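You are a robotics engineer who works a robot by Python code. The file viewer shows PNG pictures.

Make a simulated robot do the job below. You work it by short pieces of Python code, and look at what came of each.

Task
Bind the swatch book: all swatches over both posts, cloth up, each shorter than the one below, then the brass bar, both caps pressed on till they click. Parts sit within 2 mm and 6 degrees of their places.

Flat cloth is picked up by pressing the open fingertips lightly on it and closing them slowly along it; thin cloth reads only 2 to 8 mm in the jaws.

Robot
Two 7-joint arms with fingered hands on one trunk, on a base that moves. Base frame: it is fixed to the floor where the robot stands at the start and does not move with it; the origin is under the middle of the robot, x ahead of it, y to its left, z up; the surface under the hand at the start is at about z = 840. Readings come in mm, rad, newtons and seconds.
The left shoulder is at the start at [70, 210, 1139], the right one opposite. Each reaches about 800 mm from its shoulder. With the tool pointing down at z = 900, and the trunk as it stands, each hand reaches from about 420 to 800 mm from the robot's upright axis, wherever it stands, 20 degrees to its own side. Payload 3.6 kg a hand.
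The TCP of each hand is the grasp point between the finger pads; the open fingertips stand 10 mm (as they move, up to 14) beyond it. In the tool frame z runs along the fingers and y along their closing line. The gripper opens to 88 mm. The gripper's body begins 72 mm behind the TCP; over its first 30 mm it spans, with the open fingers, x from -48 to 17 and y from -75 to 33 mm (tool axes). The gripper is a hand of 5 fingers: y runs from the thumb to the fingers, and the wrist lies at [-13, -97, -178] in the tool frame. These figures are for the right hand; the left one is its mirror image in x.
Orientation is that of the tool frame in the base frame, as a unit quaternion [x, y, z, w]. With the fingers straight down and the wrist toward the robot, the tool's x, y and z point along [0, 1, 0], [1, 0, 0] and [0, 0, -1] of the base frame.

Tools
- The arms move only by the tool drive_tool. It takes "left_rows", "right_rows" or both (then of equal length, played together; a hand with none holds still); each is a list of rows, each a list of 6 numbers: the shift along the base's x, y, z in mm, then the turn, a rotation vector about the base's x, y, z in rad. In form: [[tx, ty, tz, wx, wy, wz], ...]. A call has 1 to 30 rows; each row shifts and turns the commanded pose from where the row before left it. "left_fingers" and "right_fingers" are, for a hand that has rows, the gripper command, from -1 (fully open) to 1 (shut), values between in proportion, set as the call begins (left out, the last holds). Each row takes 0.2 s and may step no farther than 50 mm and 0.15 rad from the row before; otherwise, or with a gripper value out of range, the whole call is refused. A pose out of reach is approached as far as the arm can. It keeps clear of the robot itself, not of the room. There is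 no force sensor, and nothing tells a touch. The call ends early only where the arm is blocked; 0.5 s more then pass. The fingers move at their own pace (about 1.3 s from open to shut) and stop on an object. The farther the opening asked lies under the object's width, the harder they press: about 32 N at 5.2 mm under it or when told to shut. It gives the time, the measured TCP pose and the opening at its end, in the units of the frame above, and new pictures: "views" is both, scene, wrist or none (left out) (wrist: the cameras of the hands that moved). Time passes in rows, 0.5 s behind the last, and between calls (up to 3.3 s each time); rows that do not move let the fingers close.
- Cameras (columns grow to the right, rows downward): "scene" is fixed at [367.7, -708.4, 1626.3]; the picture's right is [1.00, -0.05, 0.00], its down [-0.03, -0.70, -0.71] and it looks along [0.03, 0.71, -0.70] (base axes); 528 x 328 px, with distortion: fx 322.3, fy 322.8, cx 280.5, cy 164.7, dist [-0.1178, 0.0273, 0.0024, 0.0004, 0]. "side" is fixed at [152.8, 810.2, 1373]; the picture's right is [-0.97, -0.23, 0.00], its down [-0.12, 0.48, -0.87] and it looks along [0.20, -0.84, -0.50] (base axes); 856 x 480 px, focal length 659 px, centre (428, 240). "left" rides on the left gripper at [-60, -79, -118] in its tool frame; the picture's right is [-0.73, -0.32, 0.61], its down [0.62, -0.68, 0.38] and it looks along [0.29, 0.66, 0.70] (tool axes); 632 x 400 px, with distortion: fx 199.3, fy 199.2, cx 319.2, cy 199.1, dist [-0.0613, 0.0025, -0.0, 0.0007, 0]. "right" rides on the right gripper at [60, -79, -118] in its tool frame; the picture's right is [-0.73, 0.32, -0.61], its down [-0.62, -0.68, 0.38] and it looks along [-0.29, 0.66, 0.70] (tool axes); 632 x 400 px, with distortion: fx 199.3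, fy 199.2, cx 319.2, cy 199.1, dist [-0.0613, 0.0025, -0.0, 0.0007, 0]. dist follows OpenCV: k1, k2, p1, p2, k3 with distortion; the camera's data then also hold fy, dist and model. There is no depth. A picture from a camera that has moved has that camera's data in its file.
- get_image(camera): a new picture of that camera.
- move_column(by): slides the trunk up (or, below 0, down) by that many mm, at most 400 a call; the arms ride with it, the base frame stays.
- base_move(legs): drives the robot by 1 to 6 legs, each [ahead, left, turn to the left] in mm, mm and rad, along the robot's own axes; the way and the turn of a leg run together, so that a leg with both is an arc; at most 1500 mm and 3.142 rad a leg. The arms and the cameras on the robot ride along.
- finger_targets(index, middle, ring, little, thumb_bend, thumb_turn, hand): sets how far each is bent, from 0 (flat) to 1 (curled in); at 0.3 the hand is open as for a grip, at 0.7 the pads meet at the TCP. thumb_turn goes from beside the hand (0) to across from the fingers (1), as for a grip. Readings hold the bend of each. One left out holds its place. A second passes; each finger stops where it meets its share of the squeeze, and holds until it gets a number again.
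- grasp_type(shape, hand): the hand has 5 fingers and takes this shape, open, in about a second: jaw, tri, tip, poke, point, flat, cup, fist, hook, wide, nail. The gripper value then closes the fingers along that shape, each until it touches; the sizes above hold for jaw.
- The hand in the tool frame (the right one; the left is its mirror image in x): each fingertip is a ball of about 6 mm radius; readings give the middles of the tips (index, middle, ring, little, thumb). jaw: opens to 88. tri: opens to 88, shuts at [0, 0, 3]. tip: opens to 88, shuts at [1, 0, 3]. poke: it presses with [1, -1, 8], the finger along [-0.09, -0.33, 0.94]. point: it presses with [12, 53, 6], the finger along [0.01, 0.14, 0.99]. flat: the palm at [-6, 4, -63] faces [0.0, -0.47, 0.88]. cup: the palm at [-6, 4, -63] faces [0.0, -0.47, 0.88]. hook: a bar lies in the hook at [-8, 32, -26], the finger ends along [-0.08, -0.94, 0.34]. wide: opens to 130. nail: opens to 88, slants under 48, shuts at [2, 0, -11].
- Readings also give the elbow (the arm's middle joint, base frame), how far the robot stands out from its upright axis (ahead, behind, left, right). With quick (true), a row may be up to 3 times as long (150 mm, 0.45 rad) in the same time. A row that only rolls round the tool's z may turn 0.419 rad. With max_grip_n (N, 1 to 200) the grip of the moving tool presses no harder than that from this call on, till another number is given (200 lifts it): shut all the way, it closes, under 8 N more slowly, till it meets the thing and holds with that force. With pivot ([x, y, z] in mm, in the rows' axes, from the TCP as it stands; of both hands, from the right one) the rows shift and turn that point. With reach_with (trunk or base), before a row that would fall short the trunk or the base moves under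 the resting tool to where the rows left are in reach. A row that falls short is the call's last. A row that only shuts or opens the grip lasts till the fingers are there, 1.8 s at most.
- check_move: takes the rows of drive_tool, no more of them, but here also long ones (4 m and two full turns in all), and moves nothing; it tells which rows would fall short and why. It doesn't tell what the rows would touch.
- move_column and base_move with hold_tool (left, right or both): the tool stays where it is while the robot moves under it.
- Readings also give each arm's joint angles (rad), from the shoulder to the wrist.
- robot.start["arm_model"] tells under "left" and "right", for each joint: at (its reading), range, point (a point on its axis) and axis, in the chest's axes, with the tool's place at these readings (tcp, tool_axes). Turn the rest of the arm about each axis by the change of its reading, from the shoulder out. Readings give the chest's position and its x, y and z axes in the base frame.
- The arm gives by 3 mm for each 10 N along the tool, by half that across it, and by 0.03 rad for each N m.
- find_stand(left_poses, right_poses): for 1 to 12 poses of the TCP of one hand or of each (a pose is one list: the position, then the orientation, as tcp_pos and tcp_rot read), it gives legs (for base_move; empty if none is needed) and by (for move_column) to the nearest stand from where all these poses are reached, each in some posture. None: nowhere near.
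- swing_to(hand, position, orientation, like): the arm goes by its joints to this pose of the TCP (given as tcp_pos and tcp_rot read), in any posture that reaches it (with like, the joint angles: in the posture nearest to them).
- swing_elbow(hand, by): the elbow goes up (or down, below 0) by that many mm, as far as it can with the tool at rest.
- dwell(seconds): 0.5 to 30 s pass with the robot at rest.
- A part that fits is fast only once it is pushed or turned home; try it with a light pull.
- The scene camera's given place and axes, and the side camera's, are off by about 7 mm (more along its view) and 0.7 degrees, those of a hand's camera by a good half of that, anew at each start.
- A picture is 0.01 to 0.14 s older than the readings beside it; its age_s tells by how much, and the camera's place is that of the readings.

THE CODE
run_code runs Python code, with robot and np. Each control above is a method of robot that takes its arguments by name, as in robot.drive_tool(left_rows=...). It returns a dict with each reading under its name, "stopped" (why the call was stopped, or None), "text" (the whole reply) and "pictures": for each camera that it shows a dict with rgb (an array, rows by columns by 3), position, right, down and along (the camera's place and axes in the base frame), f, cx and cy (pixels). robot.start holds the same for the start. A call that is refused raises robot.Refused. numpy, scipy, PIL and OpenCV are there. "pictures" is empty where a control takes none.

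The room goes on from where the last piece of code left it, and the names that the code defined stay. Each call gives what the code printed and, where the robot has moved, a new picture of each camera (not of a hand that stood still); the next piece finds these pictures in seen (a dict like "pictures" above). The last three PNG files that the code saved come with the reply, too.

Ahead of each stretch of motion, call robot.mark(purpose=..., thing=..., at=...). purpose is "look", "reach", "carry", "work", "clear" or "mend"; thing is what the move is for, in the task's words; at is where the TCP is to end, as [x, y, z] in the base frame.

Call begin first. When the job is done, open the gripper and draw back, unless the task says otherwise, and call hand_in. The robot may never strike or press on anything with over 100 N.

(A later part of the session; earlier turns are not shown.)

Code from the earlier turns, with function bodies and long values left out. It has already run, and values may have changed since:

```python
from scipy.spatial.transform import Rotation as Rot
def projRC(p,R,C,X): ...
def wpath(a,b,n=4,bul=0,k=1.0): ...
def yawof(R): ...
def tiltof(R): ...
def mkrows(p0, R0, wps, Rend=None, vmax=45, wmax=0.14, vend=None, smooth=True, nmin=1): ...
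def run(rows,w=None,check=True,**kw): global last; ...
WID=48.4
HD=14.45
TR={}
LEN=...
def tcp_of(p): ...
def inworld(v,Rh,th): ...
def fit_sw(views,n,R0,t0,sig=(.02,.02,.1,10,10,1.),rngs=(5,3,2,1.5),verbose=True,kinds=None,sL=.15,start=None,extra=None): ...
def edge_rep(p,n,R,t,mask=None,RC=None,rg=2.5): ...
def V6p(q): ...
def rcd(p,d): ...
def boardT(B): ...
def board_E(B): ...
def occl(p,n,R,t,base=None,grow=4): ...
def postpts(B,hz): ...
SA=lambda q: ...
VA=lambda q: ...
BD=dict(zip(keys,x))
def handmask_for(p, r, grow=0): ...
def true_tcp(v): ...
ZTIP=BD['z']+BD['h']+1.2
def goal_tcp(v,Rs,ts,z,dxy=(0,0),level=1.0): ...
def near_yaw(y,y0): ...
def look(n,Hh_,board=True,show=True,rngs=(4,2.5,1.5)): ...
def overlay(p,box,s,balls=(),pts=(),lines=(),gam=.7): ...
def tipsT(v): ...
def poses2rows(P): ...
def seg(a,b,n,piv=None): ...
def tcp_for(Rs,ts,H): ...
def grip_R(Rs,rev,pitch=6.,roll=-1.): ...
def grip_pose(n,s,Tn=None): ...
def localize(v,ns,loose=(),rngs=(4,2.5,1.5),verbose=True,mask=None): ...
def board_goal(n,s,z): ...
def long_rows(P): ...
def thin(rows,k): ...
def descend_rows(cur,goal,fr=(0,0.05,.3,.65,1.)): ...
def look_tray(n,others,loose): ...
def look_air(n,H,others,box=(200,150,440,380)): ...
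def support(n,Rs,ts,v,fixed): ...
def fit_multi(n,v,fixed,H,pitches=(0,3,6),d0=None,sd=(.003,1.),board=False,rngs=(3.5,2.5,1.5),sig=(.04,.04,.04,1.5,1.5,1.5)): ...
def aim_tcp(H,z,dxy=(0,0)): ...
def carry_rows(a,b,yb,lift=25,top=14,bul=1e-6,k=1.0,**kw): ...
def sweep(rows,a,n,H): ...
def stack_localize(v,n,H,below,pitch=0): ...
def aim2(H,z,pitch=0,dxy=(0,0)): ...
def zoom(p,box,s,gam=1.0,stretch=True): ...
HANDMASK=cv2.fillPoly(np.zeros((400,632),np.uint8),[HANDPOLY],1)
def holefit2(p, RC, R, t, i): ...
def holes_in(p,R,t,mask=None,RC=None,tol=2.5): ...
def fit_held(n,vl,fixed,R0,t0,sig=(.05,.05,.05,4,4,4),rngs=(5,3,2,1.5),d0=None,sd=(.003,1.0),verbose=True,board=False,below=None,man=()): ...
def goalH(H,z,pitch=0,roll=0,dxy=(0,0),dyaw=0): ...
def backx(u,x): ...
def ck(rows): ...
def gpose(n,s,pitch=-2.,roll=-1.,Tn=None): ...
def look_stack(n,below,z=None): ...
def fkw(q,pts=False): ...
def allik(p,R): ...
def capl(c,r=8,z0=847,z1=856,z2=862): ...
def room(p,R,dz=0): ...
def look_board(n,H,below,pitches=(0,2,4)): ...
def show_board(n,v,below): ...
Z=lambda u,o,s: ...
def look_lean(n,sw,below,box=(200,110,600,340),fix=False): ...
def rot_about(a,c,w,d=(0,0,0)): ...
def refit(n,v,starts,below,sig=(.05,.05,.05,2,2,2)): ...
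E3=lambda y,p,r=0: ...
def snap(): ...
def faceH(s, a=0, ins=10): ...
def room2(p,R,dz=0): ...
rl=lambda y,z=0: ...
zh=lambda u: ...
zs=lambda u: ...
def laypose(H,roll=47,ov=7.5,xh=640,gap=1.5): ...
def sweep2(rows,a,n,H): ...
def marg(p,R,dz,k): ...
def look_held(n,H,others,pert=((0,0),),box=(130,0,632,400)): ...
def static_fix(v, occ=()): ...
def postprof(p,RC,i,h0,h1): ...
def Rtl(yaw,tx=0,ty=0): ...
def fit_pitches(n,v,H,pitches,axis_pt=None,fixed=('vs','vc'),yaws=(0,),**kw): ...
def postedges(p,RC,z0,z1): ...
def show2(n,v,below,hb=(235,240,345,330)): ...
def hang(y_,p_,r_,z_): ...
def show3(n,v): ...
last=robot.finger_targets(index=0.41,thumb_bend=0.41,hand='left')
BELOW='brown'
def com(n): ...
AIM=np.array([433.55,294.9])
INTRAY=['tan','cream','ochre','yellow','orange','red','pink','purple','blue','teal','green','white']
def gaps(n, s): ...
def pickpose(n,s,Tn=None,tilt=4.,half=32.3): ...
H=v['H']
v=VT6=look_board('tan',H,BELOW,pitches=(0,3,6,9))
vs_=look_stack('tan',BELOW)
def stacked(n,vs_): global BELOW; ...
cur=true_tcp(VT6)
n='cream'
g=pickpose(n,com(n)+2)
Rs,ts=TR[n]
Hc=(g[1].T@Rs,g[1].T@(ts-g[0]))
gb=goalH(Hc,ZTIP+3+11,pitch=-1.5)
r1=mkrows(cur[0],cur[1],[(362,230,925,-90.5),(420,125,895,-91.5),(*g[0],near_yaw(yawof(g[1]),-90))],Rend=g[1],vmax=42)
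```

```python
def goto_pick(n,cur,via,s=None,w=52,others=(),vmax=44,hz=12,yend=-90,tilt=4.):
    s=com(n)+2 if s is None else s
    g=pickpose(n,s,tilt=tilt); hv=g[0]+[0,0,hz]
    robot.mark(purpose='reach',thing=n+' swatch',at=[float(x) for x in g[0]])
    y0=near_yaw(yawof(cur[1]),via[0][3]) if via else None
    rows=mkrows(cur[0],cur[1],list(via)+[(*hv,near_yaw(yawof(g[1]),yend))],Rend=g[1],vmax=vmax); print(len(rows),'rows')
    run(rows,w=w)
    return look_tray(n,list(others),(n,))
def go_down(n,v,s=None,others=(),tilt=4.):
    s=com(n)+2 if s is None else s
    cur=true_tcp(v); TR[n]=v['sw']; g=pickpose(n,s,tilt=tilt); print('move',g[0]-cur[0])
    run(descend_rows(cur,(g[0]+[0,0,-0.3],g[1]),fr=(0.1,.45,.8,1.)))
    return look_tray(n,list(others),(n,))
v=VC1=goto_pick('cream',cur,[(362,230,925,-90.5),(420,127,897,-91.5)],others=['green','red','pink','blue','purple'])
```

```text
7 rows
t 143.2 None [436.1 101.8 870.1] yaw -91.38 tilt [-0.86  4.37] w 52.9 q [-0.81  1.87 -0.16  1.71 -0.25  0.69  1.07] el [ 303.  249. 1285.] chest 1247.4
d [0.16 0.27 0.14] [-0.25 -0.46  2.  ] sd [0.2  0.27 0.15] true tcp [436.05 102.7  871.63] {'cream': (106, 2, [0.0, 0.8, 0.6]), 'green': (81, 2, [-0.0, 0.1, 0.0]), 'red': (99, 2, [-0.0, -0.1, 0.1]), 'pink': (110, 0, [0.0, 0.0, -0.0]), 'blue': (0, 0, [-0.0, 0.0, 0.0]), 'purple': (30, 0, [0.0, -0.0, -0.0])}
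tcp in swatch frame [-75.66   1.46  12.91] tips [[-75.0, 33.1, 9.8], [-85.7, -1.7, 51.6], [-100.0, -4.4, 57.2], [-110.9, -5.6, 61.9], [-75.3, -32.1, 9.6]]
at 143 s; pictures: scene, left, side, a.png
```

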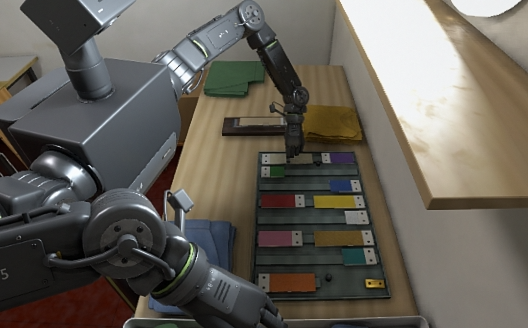

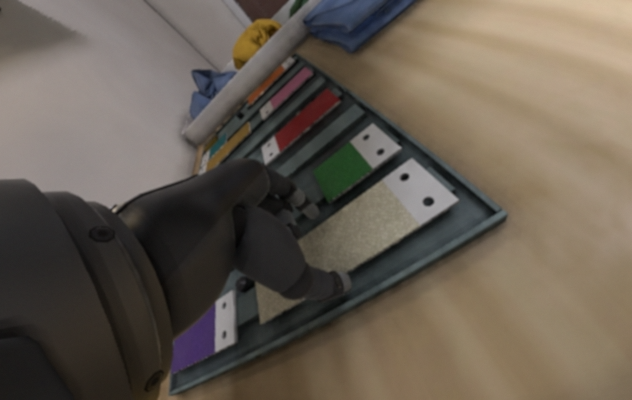

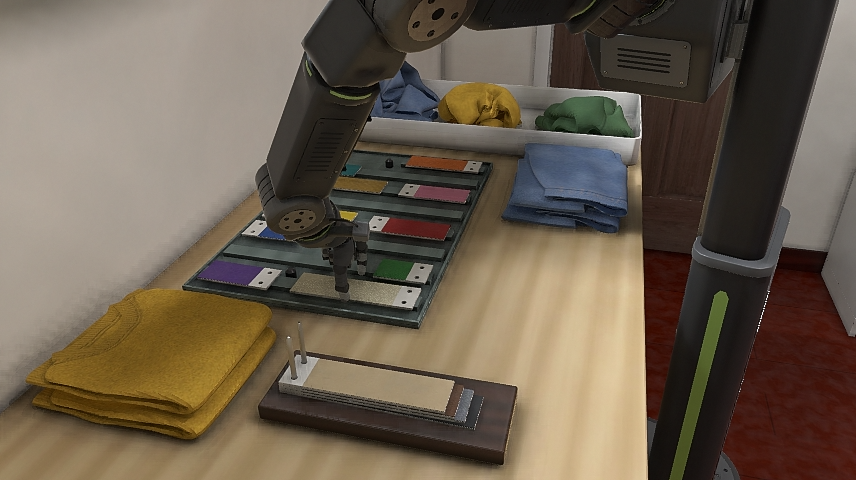

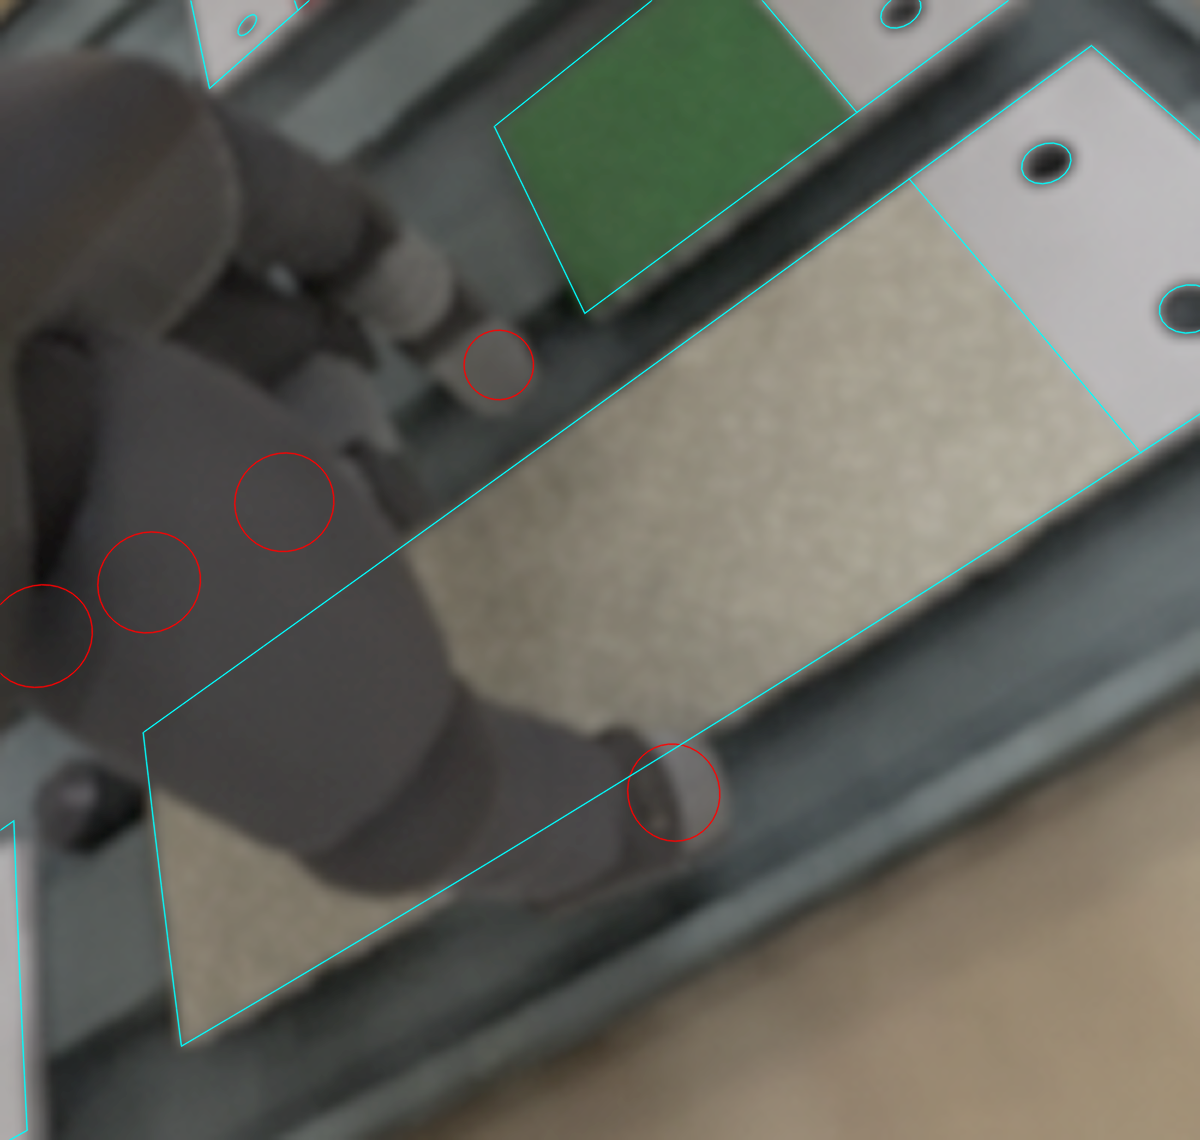

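```python
def pinch(n,v,others,lo_=-0.1,hi_=1.6,N=14):
    dz=true_tcp(v)[0][2]-858.7
    if not lo_<dz<hi_:
        print('height off',dz); run([[0,0,float((0.9-dz)*0.85),0,0,0]]); v=look_tray(n,list(others),(n,)); dz=true_tcp(v)[0][2]-858.7
        if not lo_-.2<dz<hi_+.2: raise RuntimeError('height')
    TR[n]=v['sw']
    run([[0,0,0,0,0,0]],w=39,max_grip_n=N); print(last['left_fingertips'])
    v=look_tray(n,list(others),(n,))
    Rs,ts=fit_sw([(v,HANDMASK,rcd(v,v['d']))],n,*v['sw'],sig=(.03,.003,.03,3,3,.4),rngs=(3,2,1.5)); print(((tipsT(v)-ts)@Rs).round(1)[[0,4]].tolist())
    p,R=true_tcp(v); v['H']=(R.T@Rs,R.T@(ts-p)); v['sw']=(Rs,ts); return v
oth=['green','red','pink','purple']
v=VC2=go_down('cream',v,others=oth)
v=VC3=pinch('cream',v,oth)
```

```text
move [  0.22   1.45 -11.91]
t 144.4 None [435.5 106.3 859.1] yaw -90.80 tilt [-0.89  3.79] w 52.9 q [-0.87  1.84 -0.1   1.68 -0.26  0.67  1.05] el [ 301.  252. 1276.] chest 1247.4
d [0.02 0.2  0.07] [-0.03 -0.44  2.91] sd [0.19 0.3  0.15] true tcp [434.88 105.6  860.58] {'cream': (96, 2, [0.1, 0.2, -0.1]), 'green': (71, 2, [-0.0, 0.1, 0.0]), 'red': (109, 1, [-0.1, -0.1, 0.1]), 'pink': (108, 0, [0.1, 0.0, -0.0]), 'purple': (16, 0, [0.0, -0.0, -0.0])}
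tcp in swatch frame [-74.38  -1.41   1.86] tips [[-74.0, 30.2, -1.1], [-84.1, -4.8, 40.6], [-98.3, -7.6, 46.3], [-109.2, -9.0, 51.1], [-73.7, -35.0, -1.5]]
height off 1.8801319450624305
t 144.8 None [436.4 105.6 857.6] yaw -90.80 tilt [-0.89  3.79] w 52.7 q [-0.88  1.84 -0.09  1.68 -0.26  0.67  1.05] el [ 301.  252. 1276.] chest 1247.4
d [ 0.05  0.26 -0.02] [-0.53  0.34  2.19] sd [0.19 0.3  0.14] true tcp [434.95 105.68 859.93] {'cream': (96, 2, [0.0, 0.2, -0.2]), 'green': (75, 2, [-0.0, 0.1, -0.0]), 'red': (110, 1, [-0.0, -0.1, 0.1]), 'pink': (111, 0, [0.1, 0.0, -0.0]), 'purple': (20, 0, [0.0, -0.0, -0.0])}
tcp in swatch frame [-74.47  -1.53   1.2 ] tips [[-74.1, 30.1, -1.8], [-84.2, -4.9, 40.0], [-98.4, -7.8, 45.6], [-109.3, -9.1, 50.5], [-74.2, -33.7, -2.3]]
t 145.8 None [436.5 105.8 857.4] yaw -90.80 tilt [-0.89  3.79] w 42.0 q [-0.88  1.84 -0.09  1.68 -0.26  0.67  1.05] el [ 301.  252. 1277.] chest 1247.4
[[-0.2, 26.9, 2.7], [7.1, -2.6, -41.9], [21.0, -5.8, -48.7], [29.2, -6.7, -54.8], [-0.3, -28.4, 2.7]]
d [ 0.05  0.25 -0.01] [-0.49  0.25  2.12] sd [0.19 0.3  0.14] true tcp [435.04 105.77 859.6 ] {'cream': (97, 2, [-0.3, 1.5, 0.2]), 'green': (73, 2, [0.0, 0.1, -0.0]), 'red': (110, 2, [-0.1, -0.1, 0.1]), 'pink': (106, 1, [0.0, 0.0, -0.0]), 'purple': (19, 0, [0.0, -0.0, -0.0])}
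tcp in swatch frame [-74.84   0.14   0.87] tips [[-74.5, 27.1, -1.4], [-84.8, -3.1, 42.1], [-99.1, -6.4, 47.9], [-107.7, -7.4, 53.4], [-74.3, -28.2, -2.2]]
cream t [360.19 107.21 858.48] yaw 179.35 head up -0.07 roll 0.97 sd [0.27 0.1  0.11 0.08 0.16 0.23] n [(126, 2)] med 0.26
[[-74.4, 27.5, -1.7], [-74.5, -27.8, -1.6]]
at 146 s; pictures: scene, left, side, a.png
```

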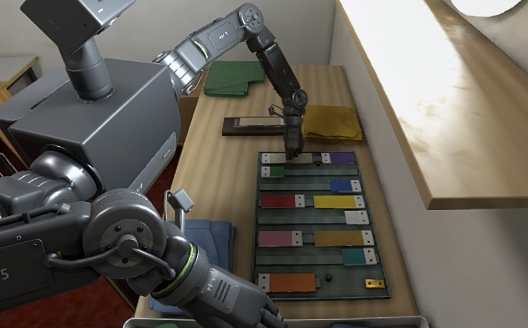

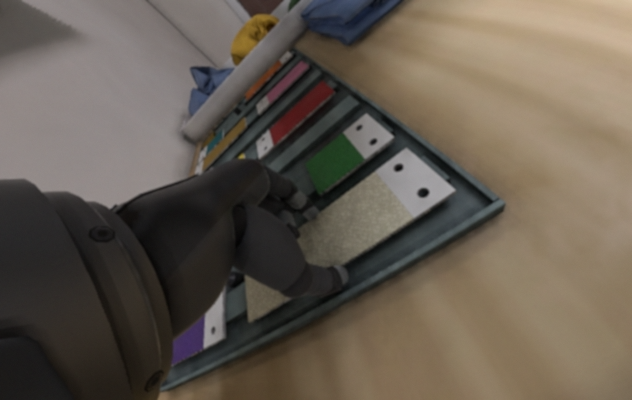

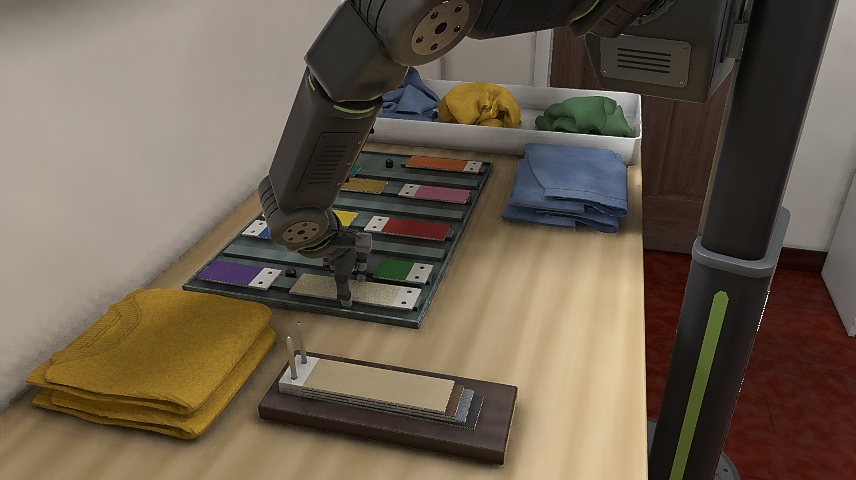

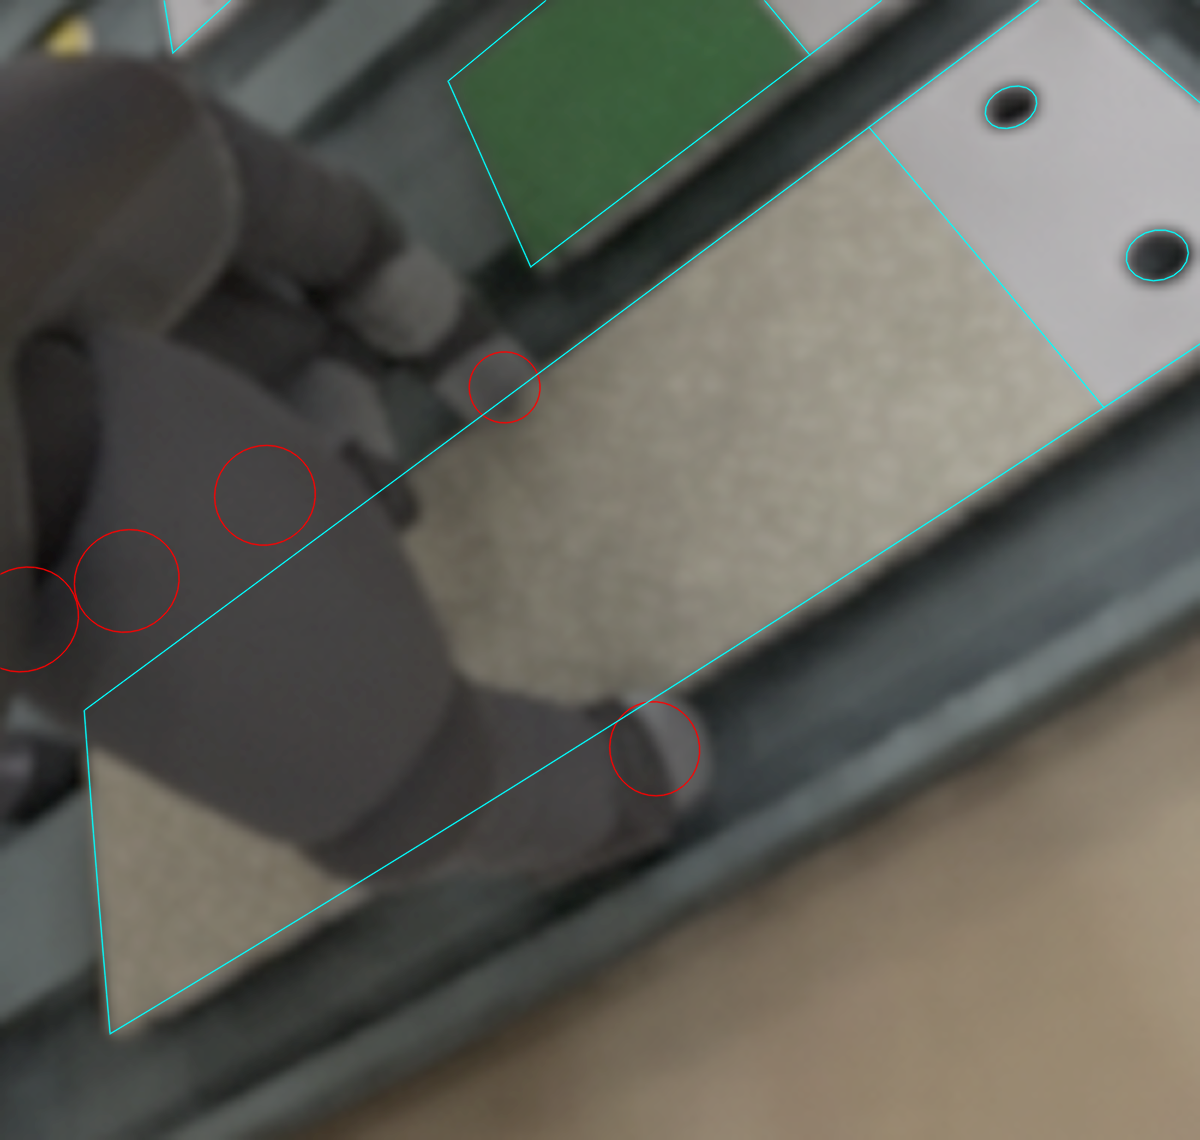

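```python
def clearance(rows,a,n,H):
    p,R=a; worst=(99,None)
    for r in rows:
        for f in (.5,.5):
            p=p+np.array(r[:3])*f; R=Rot.from_rotvec(np.array(r[3:])*f).as_matrix()@R; Rs=R@H[0]; ts=R@H[1]+p
            for X in postpts(BD,ZTIP-BD['z']):
                q=(X-ts)@Rs; dx=max(q[0]-HD,HD-LEN[n]-q[0],0); dy=max(abs(q[1])-WID/2,0); d=np.hypot(np.hypot(dx,dy),max(-q[2]-3,0))
                if d<worst[0]: worst=(round(float(d),1),p.round())
    return worst
v=VC3; H=v['H']; cur=true_tcp(v); INTRAY.remove('cream')
g=goalH(H,ZTIP+3+11,pitch=-2); print(g[0],yawof(g[1]),np.degrees(tiltof(g[1])))
rows=carry_rows(cur,g,90,lift=22,top=8,wmax=0.145); print(len(rows),clearance(rows,cur,'cream',H),ck(rows+[[0,0,-25,0,0,0]]))
print(sweep(rows,cur,'cream',H).round()[::2])
robot.mark(purpose='carry',thing='cream swatch',at=[float(x) for x in g[0]])
run(rows); print(last['left_fingertips'])
v=VC4=look_board('cream',H,BELOW,pitches=(-6,-3,0,3,6)); show2('cream',v,BELOW,(390,130,500,220))
```

```text
[358.85 297.13 952.55] 88.51339661587089 [-0.14 -2.05  0.  ]
25 (11.0, array([359., 297., 953.])) OK
[[435. 106. 877. -91. 523. 872. 522. 105.]
 [451. 110. 905. -78. 541. 900. 536. 129.]
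 [469. 117. 916. -62. 557. 910. 546. 159.]
 [485. 132. 932. -46. 564. 925. 547. 193.]
 [493. 153. 945. -30. 557. 937. 536. 229.]
 [493. 178. 956. -14. 537. 947. 514. 263.]
 [493. 204. 961.   2. 519. 951. 490. 291.]
 [481. 231. 961.  18. 530. 951. 453. 314.]
 [462. 254. 961.  34. 531. 951. 413. 327.]
 [437. 275. 961.  50. 520. 951. 369. 331.]
 [407. 287. 961.  65. 498. 952. 327. 323.]
 [374. 294. 960.  81. 466. 952. 288. 306.]
 [359. 297. 953.  89. 448. 945. 271. 298.]]
t 151.3 None [360.4 297.2 951.3] yaw 88.62 tilt [-0.02 -1.72] w 40.7 q [ 0.46  2.07 -1.35  2.24  0.83 -1.12  2.57] el [ 178.  278. 1360.] chest 1247.9
[[-0.2, 26.9, 2.7], [6.9, -2.6, -49.1], [21.3, -3.5, -54.2], [30.8, -4.0, -59.1], [-0.3, -28.4, 2.7]]
cream score 249 (start -3) t [435.81 294.78 948.7 ] yaw -1.67 head up -2.23 roll -0.56 d [ 0.04 -0.03 -0.08] [ 1.1  -1.2   1.89]
   tcp in swatch frame [-74.71   0.59   1.28] pitch in hand -3.92 tips [[-74.3, 27.5, -1.1], [-84.9, -2.5, 49.8], [-99.7, -3.4, 53.9], [-109.5, -4.0, 58.1], [-74.3, -27.8, -1.7]]
   off aim [ 2.2  -0.14] height of underside over tips 10.8 yaw err -0.44
at 151 s; pictures: scene, left, side, a.png
```

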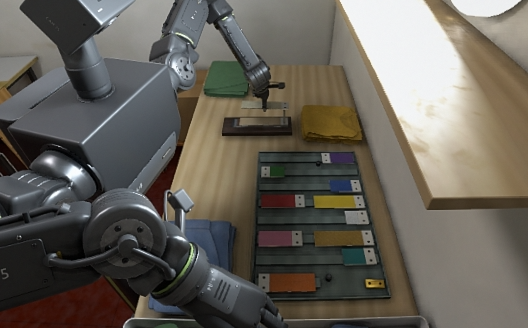

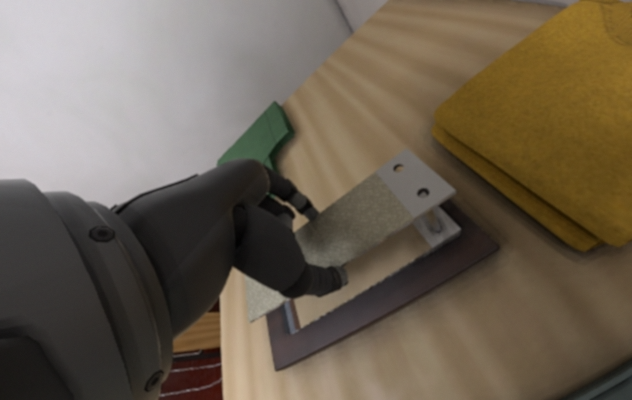

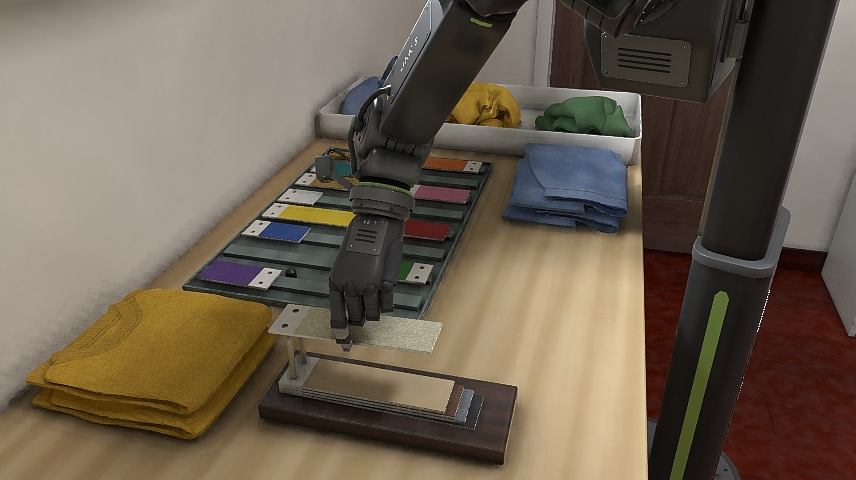

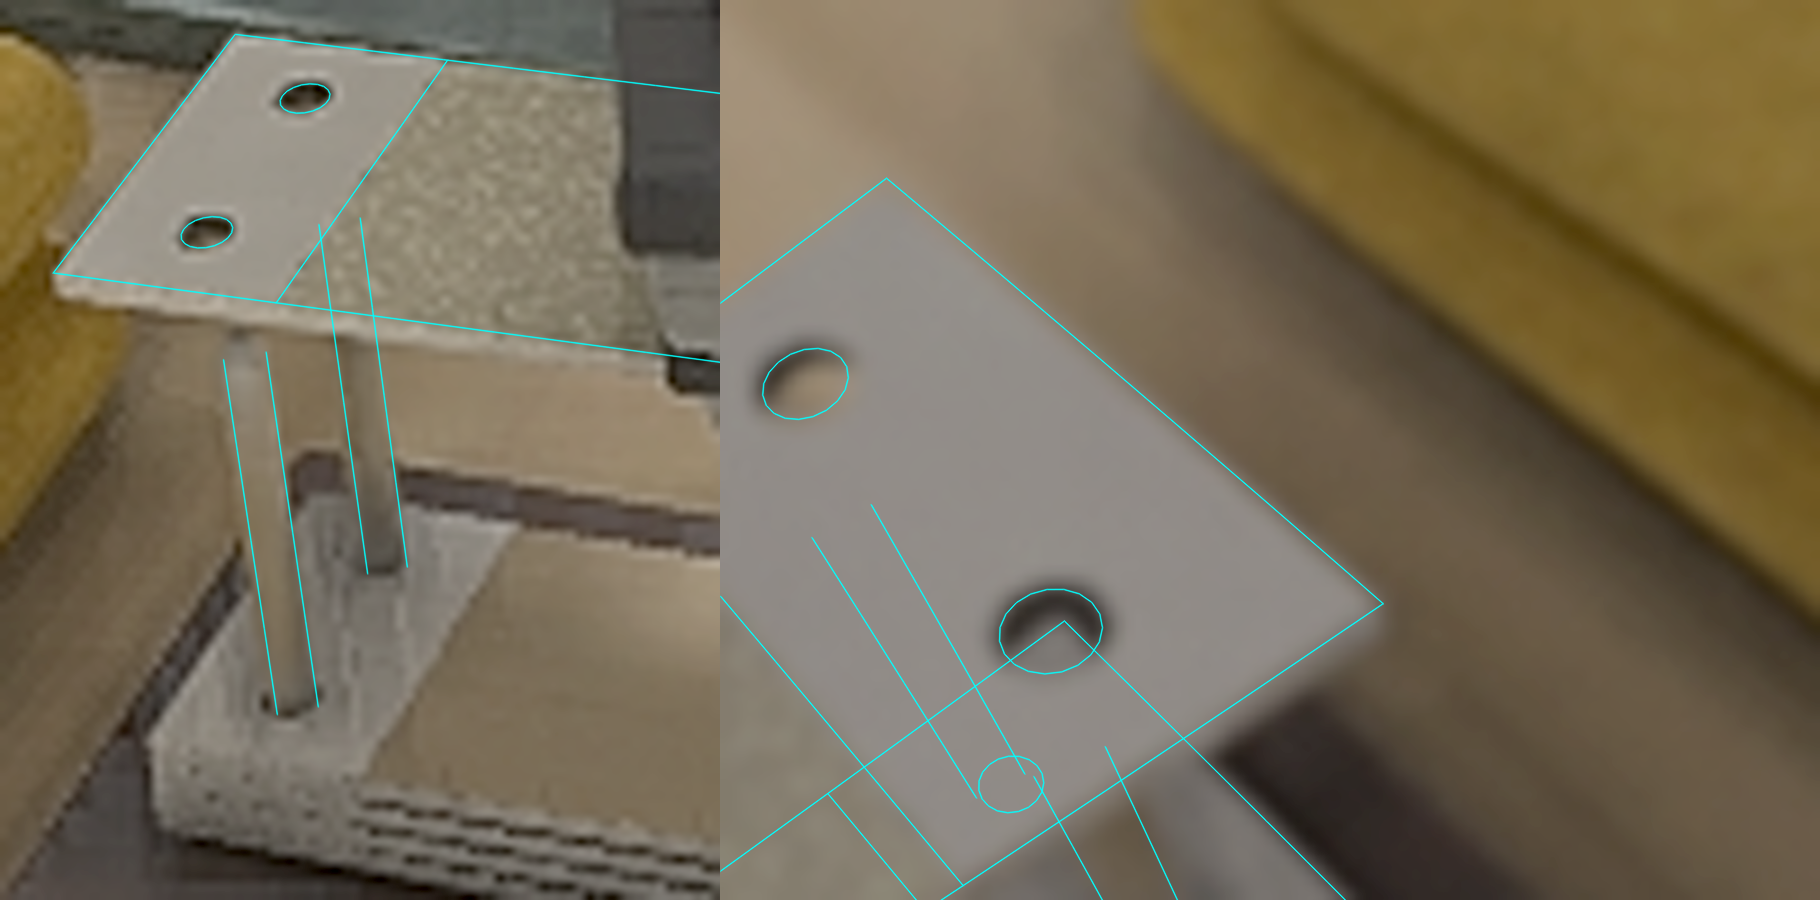

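```python
def thread(n,v,depth=11,pitch=None,box=None):
    H=v['H']; cur=true_tcp(v); Rs,ts=v['sw']
    pt=np.degrees(np.arcsin(Rs[2,0])) if pitch is None else pitch; rl=np.degrees(np.arcsin(Rs[2,1]))
    g=goalH(H,ZTIP+3-depth,pitch=pt,roll=rl); d=g[0]-cur[0]; w=Rot.from_matrix(g[1]@cur[1].T).as_rotvec(); print('move',d,np.degrees(w))
    h=ts[2]-3-ZTIP; z1=-min(5.,max(h-4,0)*.55); rest=d[2]-2*z1
    rows=[[d[0]*.6,d[1]*.6,z1*.8,*(w*.6)],[d[0]*.4,d[1]*.4,z1*1.2,*(w*.4)],[0,0,rest*.5,0,0,0],[0,0,rest*.5,0,0,0]]
    run([[float(x) for x in r] for r in rows]); print(last['left_fingertips'])
    v=look_board(n,H,BELOW,pitches=(0,3,6,9)); showb(n,v); return v
def showb(n,v):
    Rs,ts=v['sw']; u=projRC(v,*rcd(v,v['d']),ts); x0=int(np.clip(u[0]-45,0,520)); y0=int(np.clip(u[1]-40,0,308)); show2(n,v,BELOW,(x0,y0,x0+110,y0+90))
v=VC5=thread('cream',VC4)
```

```text
move [ -2.22  -0.43 -21.76] [ 0.   -0.    0.44]
t 152.6 None [357.3 297.2 929.2] yaw 88.97 tilt [-0.13 -1.72] w 40.7 q [ 0.45  2.   -1.38  2.21  0.78 -1.12  2.62] el [ 188.  282. 1349.] chest 1247.9
[[-0.2, 26.9, 2.7], [6.9, -2.6, -49.1], [21.3, -3.5, -54.2], [30.8, -4.0, -59.1], [-0.3, -28.4, 2.7]]
cream score 194 (start 0) t [433.75 294.87 925.6 ] yaw -1.36 head up -2.85 roll -0.27 d [-0.01 -0.13  0.  ] [3.08 0.03 2.25]
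   tcp in swatch frame [-74.57   1.28   0.73] pitch in hand -4.39 tips [[-74.2, 28.2, -1.9], [-85.2, -1.5, 49.2], [-99.9, -2.4, 53.1], [-109.8, -3.0, 57.3], [-74.0, -27.1, -2.0]]
   off aim [ 0.12 -0.04] height of underside over tips -12.3 yaw err -0.12
at 153 s; pictures: scene, left, side, a.png
```

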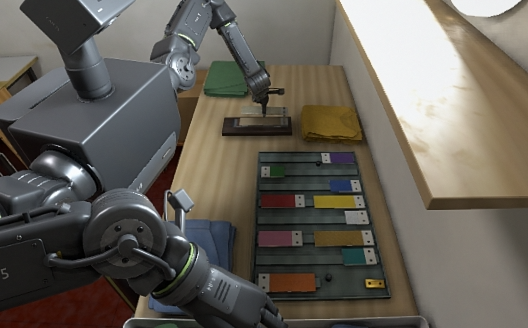

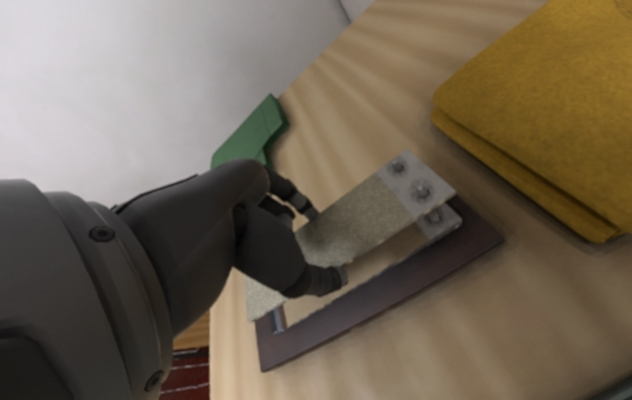

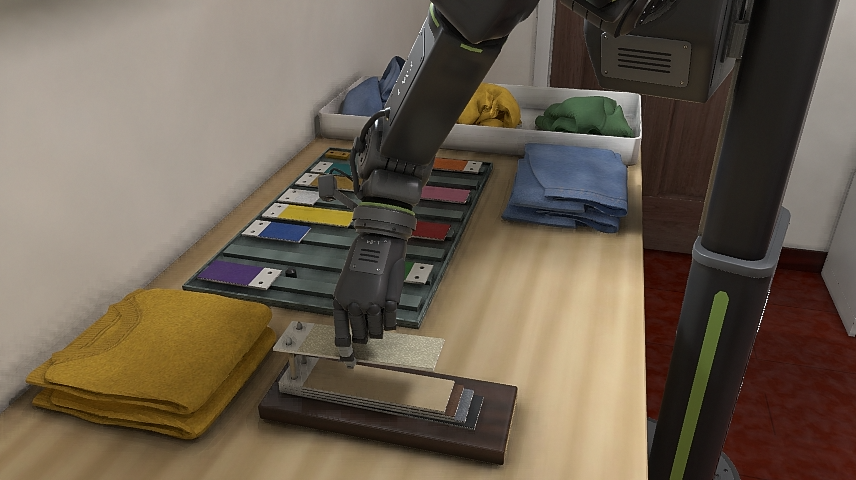

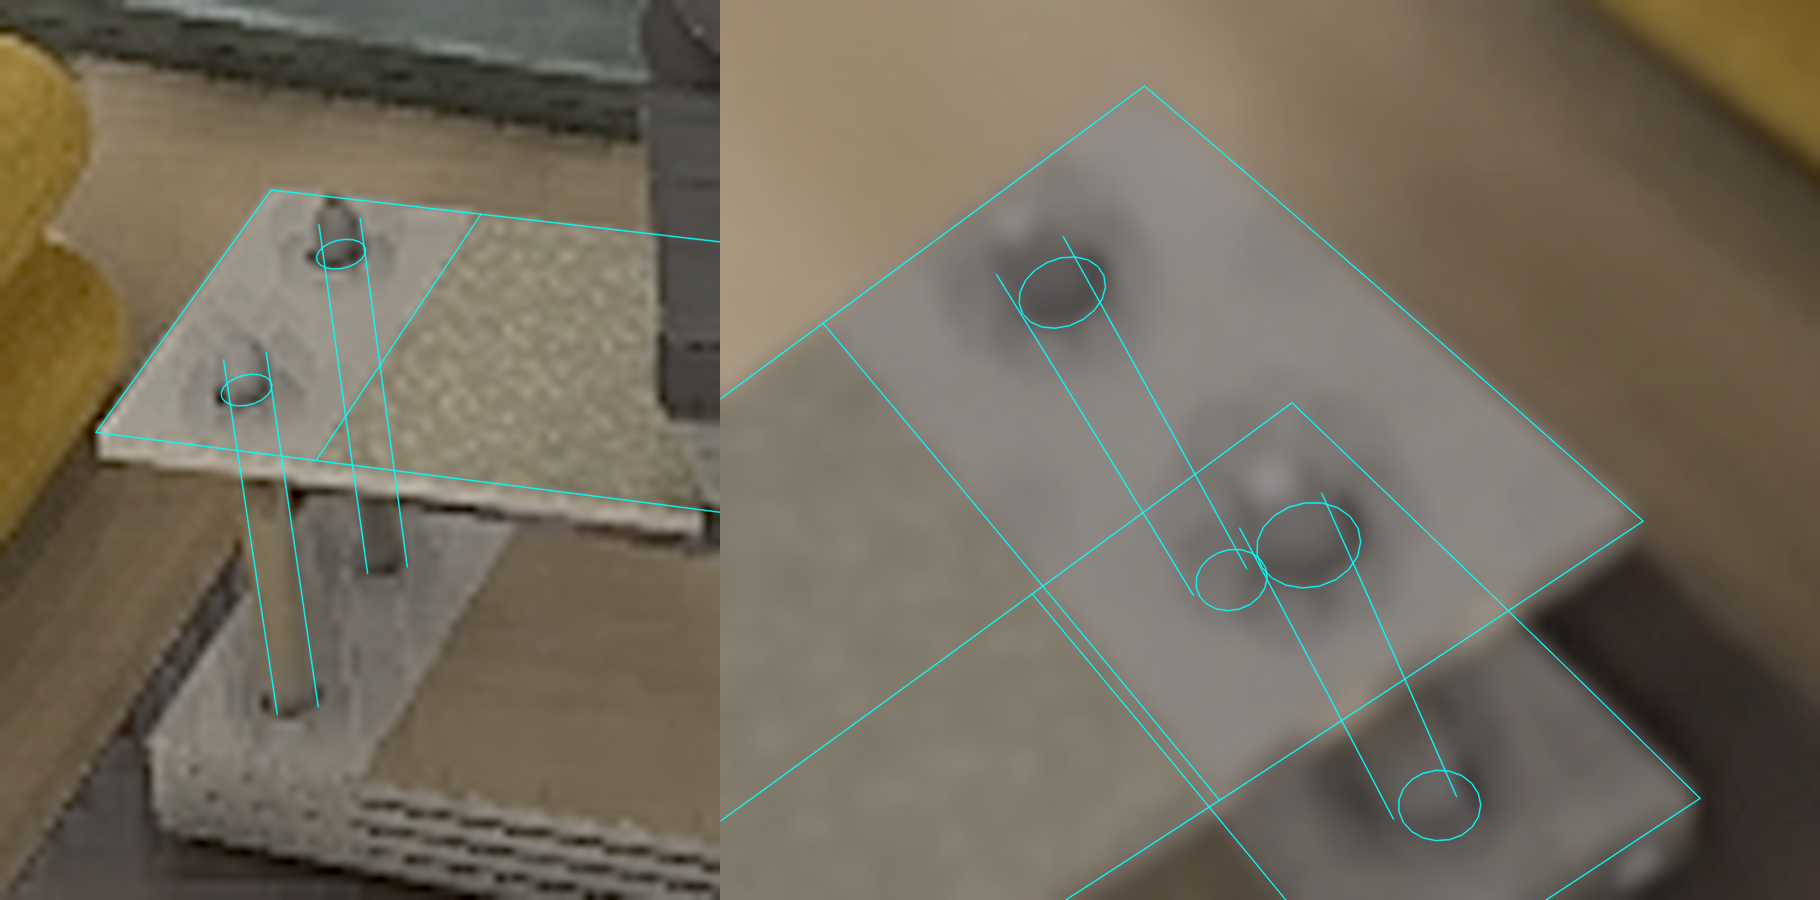

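```python
def letgo(n,v):
    robot.mark(purpose='clear',thing=n+' swatch',at=[float(x) for x in true_tcp(v)[0]])
    run([[0,0,0,0,0,0]],w=53,check=False)
    return look_stack(n,BELOW)
vs_=letgo('cream',VC5)
cur=true_tcp(VC5); Cp=np.array(last['chest position'])
print(gaps('ochre',87),gaps('ochre',86))
g=pickpose('ochre',87,tilt=-3.); hv=(g[0]+[0,0,12],g[1]); print(g[0])
def turnrows(cur,hv,ya,yb,zs,bul=1e-6,k=1.0,first=None,**kw):
    ya=near_yaw(yawof(cur[1]),ya); yb=near_yaw(yawof(hv[1]),yb)
    s=(*cur[0],ya) if first is None else first; w=[np.array(q) for q in wpath(s,(*hv[0],yb),len(zs)+1,bul=bul,k=k)]
    for q,z in zip(w,zs): q[2]=z
    return mkrows(cur[0],cur[1],([] if first is None else [first])+w,Rend=hv[1],**kw)
def showpath(rows,a,step=3,ks=('k1','k3')):
    p,R=a
    for i,r in enumerate(rows):
        p=p+r[:3]; R=Rot.from_rotvec(r[3:]).as_matrix()@R
        if i%step==step-1 or i==len(rows)-1: print(p.round(),round(yawof(R)),[s_ for s_ in room2(p,R) if s_[:2] in ks])
for bul,k in ((1e-6,1.),(1e-6,0.3)):
    rows=turnrows(cur,hv,90,-90,[952,950,935,915,892],bul=bul,k=k,wmax=0.148); print(len(rows),ck(rows)); showpath(rows,cur)
```

```text
t 154.2 None [357.1 297.1 929.3] yaw 88.85 tilt [-0.02 -1.72] w 54.6 q [ 0.45  2.   -1.38  2.21  0.78 -1.12  2.62] el [ 188.  282. 1349.] chest 1249.8
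cream t [433.8  294.17 878.97] yaw -0.53 head up 0.07 roll 0.08 sd [0.16 0.16 0.21 0.18 0.31 0.25] n [(170, 0)] med 0.18
[30.0, 30.0] [30.0, 30.0]
[ 555.26 -223.64  859.72]
24 OK
[410. 260. 947.] 71 ['k1 psi -1.31..0.17 best 0.27 q [ 0.3  2.  -1.2  2.2  0.7 -1.1  2.4] el [ 204.  280. 1347.]', 'k3 psi -0.44..2.36 best 0.27 q [ 2.   0.2  2.3  2.2 -0.3 -0.5 -1.8] el [ 427.   -5. 1347.]']
[471. 195. 952.] 47 ['k1 psi -1.57..-0.17 best 0.28 q [ 0.5  1.8 -1.2  2.2  0.6 -1.1  2.1] el [ 212.  290. 1301.]', 'k3 psi -1.57..2.27 best 0.28 q [ 1.9 -0.   2.2  2.2 -0.5 -0.8 -1.7] el [ 424.  -85. 1317.]']
[521. 117. 948.] 22 ['k1 psi -1.40..-0.17 best 0.33 q [ 0.4  1.7 -0.9  2.2  0.6 -1.   1.7] el [ 245.  283. 1260.]', 'k3 psi -2.01..1.40 best 0.25 q [-0.8  1.4  0.4  2.2  0.5 -1.2  1.5] el [ 217.  289. 1201.]']
[555.  32. 935.] -2 ['k1 psi -1.13..-0.26 best 0.32 q [-0.8  2.2 -0.   2.1  0.3 -0.6  2.2] el [ 361.  176. 1356.]', 'k3 psi -2.44..1.13 best 0.43 q [ 0.4  1.4 -0.8  2.1  0.6 -1.   1.2] el [ 273.  265. 1193.]']
[573. -52. 918.] -27 ['k1 psi -0.87..-0.44 best 0.13 q [-1.   2.4  0.1  2.  -0.  -0.4  2.3] el [ 400.  118. 1348.]', 'k3 psi -2.71..0.96 best 0.56 q [ 0.8  1.2 -1.2  2.   0.7 -0.8  0.8] el [ 315.  231. 1166.]']
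[ 572. -129.  900.] -51 ['k3 psi -2.79..0.79 best 0.72 q [ 1.   1.1 -1.4  1.8  1.  -0.7  0.3] el [ 356.  189. 1157.]']
[ 566. -190.  882.] -75 ['k3 psi -2.71..-0.87 best 0.85 q [ 1.2  0.9 -1.6  1.6  1.5 -0.6 -0.4] el [ 395.  137. 1165.]']
[ 555. -224.  872.] -92 ['k3 psi -2.62..0.70 best 0.78 q [ 1.3  0.7 -1.8  1.4  1.9 -0.6 -0.9] el [ 416.   97. 1173.]']
24 OK
[388. 250. 947.] 71 ['k1 psi -1.22..0.17 best 0.19 q [ 0.6  2.  -1.4  2.3  0.7 -1.2  2.4] el [ 177.  290. 1332.]', 'k3 psi -0.35..2.36 best 0.19 q [ 2.3  0.5  2.4  2.3  0.2 -0.6 -2.5] el [ 387.   86. 1402.]']
[425. 181. 952.] 47 ['k1 psi -1.48..-0.26 best 0.12 q [ 1.3  1.9 -1.9  2.4  0.5 -1.3  2. ] el [ 158.  303. 1263.]', 'k3 psi -0.52..1.92 best 0.12 q [ 2.1  0.2  2.4  2.4 -0.1 -0.8 -2.3] el [ 410.    5. 1387.]']
[459. 109. 948.] 22 ['k1 psi -1.57..-0.17 best 0.11 q [ 2.   1.9 -2.4  2.4  0.4 -1.2  1.5] el [ 171.  297. 1199.]', 'k3 psi -1.92..1.31 best 0.11 q [-1.   1.2  0.6  2.4  0.4 -1.3  1.5] el [ 161.  294. 1178.]']
[487.  34. 935.] -2 ['k1 psi -1.22..-0.17 best 0.19 q [-0.5  1.6 -0.1  2.3  0.4 -0.9  1.6] el [ 261.  277. 1250.]', 'k3 psi -2.36..1.05 best 0.19 q [-0.4  1.   0.2  2.3  0.5 -1.2  0.9] el [ 176.  258. 1093.]']
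[511. -41. 918.] -27 ['k1 psi -0.96..-0.35 best 0.20 q [-0.9  2.3  0.1  2.2 -0.  -0.6  2.2] el [ 379.  157. 1345.]', 'k3 psi -2.62..0.87 best 0.33 q [-0.1  1.  -0.2  2.2  0.6 -1.   0.6] el [ 233.  239. 1089.]']
[ 530. -113.  900.] -51 ['k1 psi -0.61..-0.52 best 0.04 q [-1.1  2.5  0.2  2.  -0.5 -0.3  2.4] el [ 415.   93. 1335.]', 'k3 psi -2.71..0.79 best 0.55 q [ 0.4  1.  -0.8  2.   0.9 -0.9  0.2] el [ 301.  210. 1103.]']
[ 546. -181.  882.] -75 ['k3 psi -2.71..-0.87 best 0.83 q [ 1.2  0.9 -1.6  1.7  1.4 -0.6 -0.3] el [ 386.  153. 1165.]']
[ 555. -224.  872.] -92 ['k3 psi -2.62..0.70 best 0.78 q [ 1.3  0.7 -1.8  1.4  1.9 -0.6 -0.9] el [ 416.   97. 1173.]']
at 154 s; pictures: scene, left, side, a.png
```

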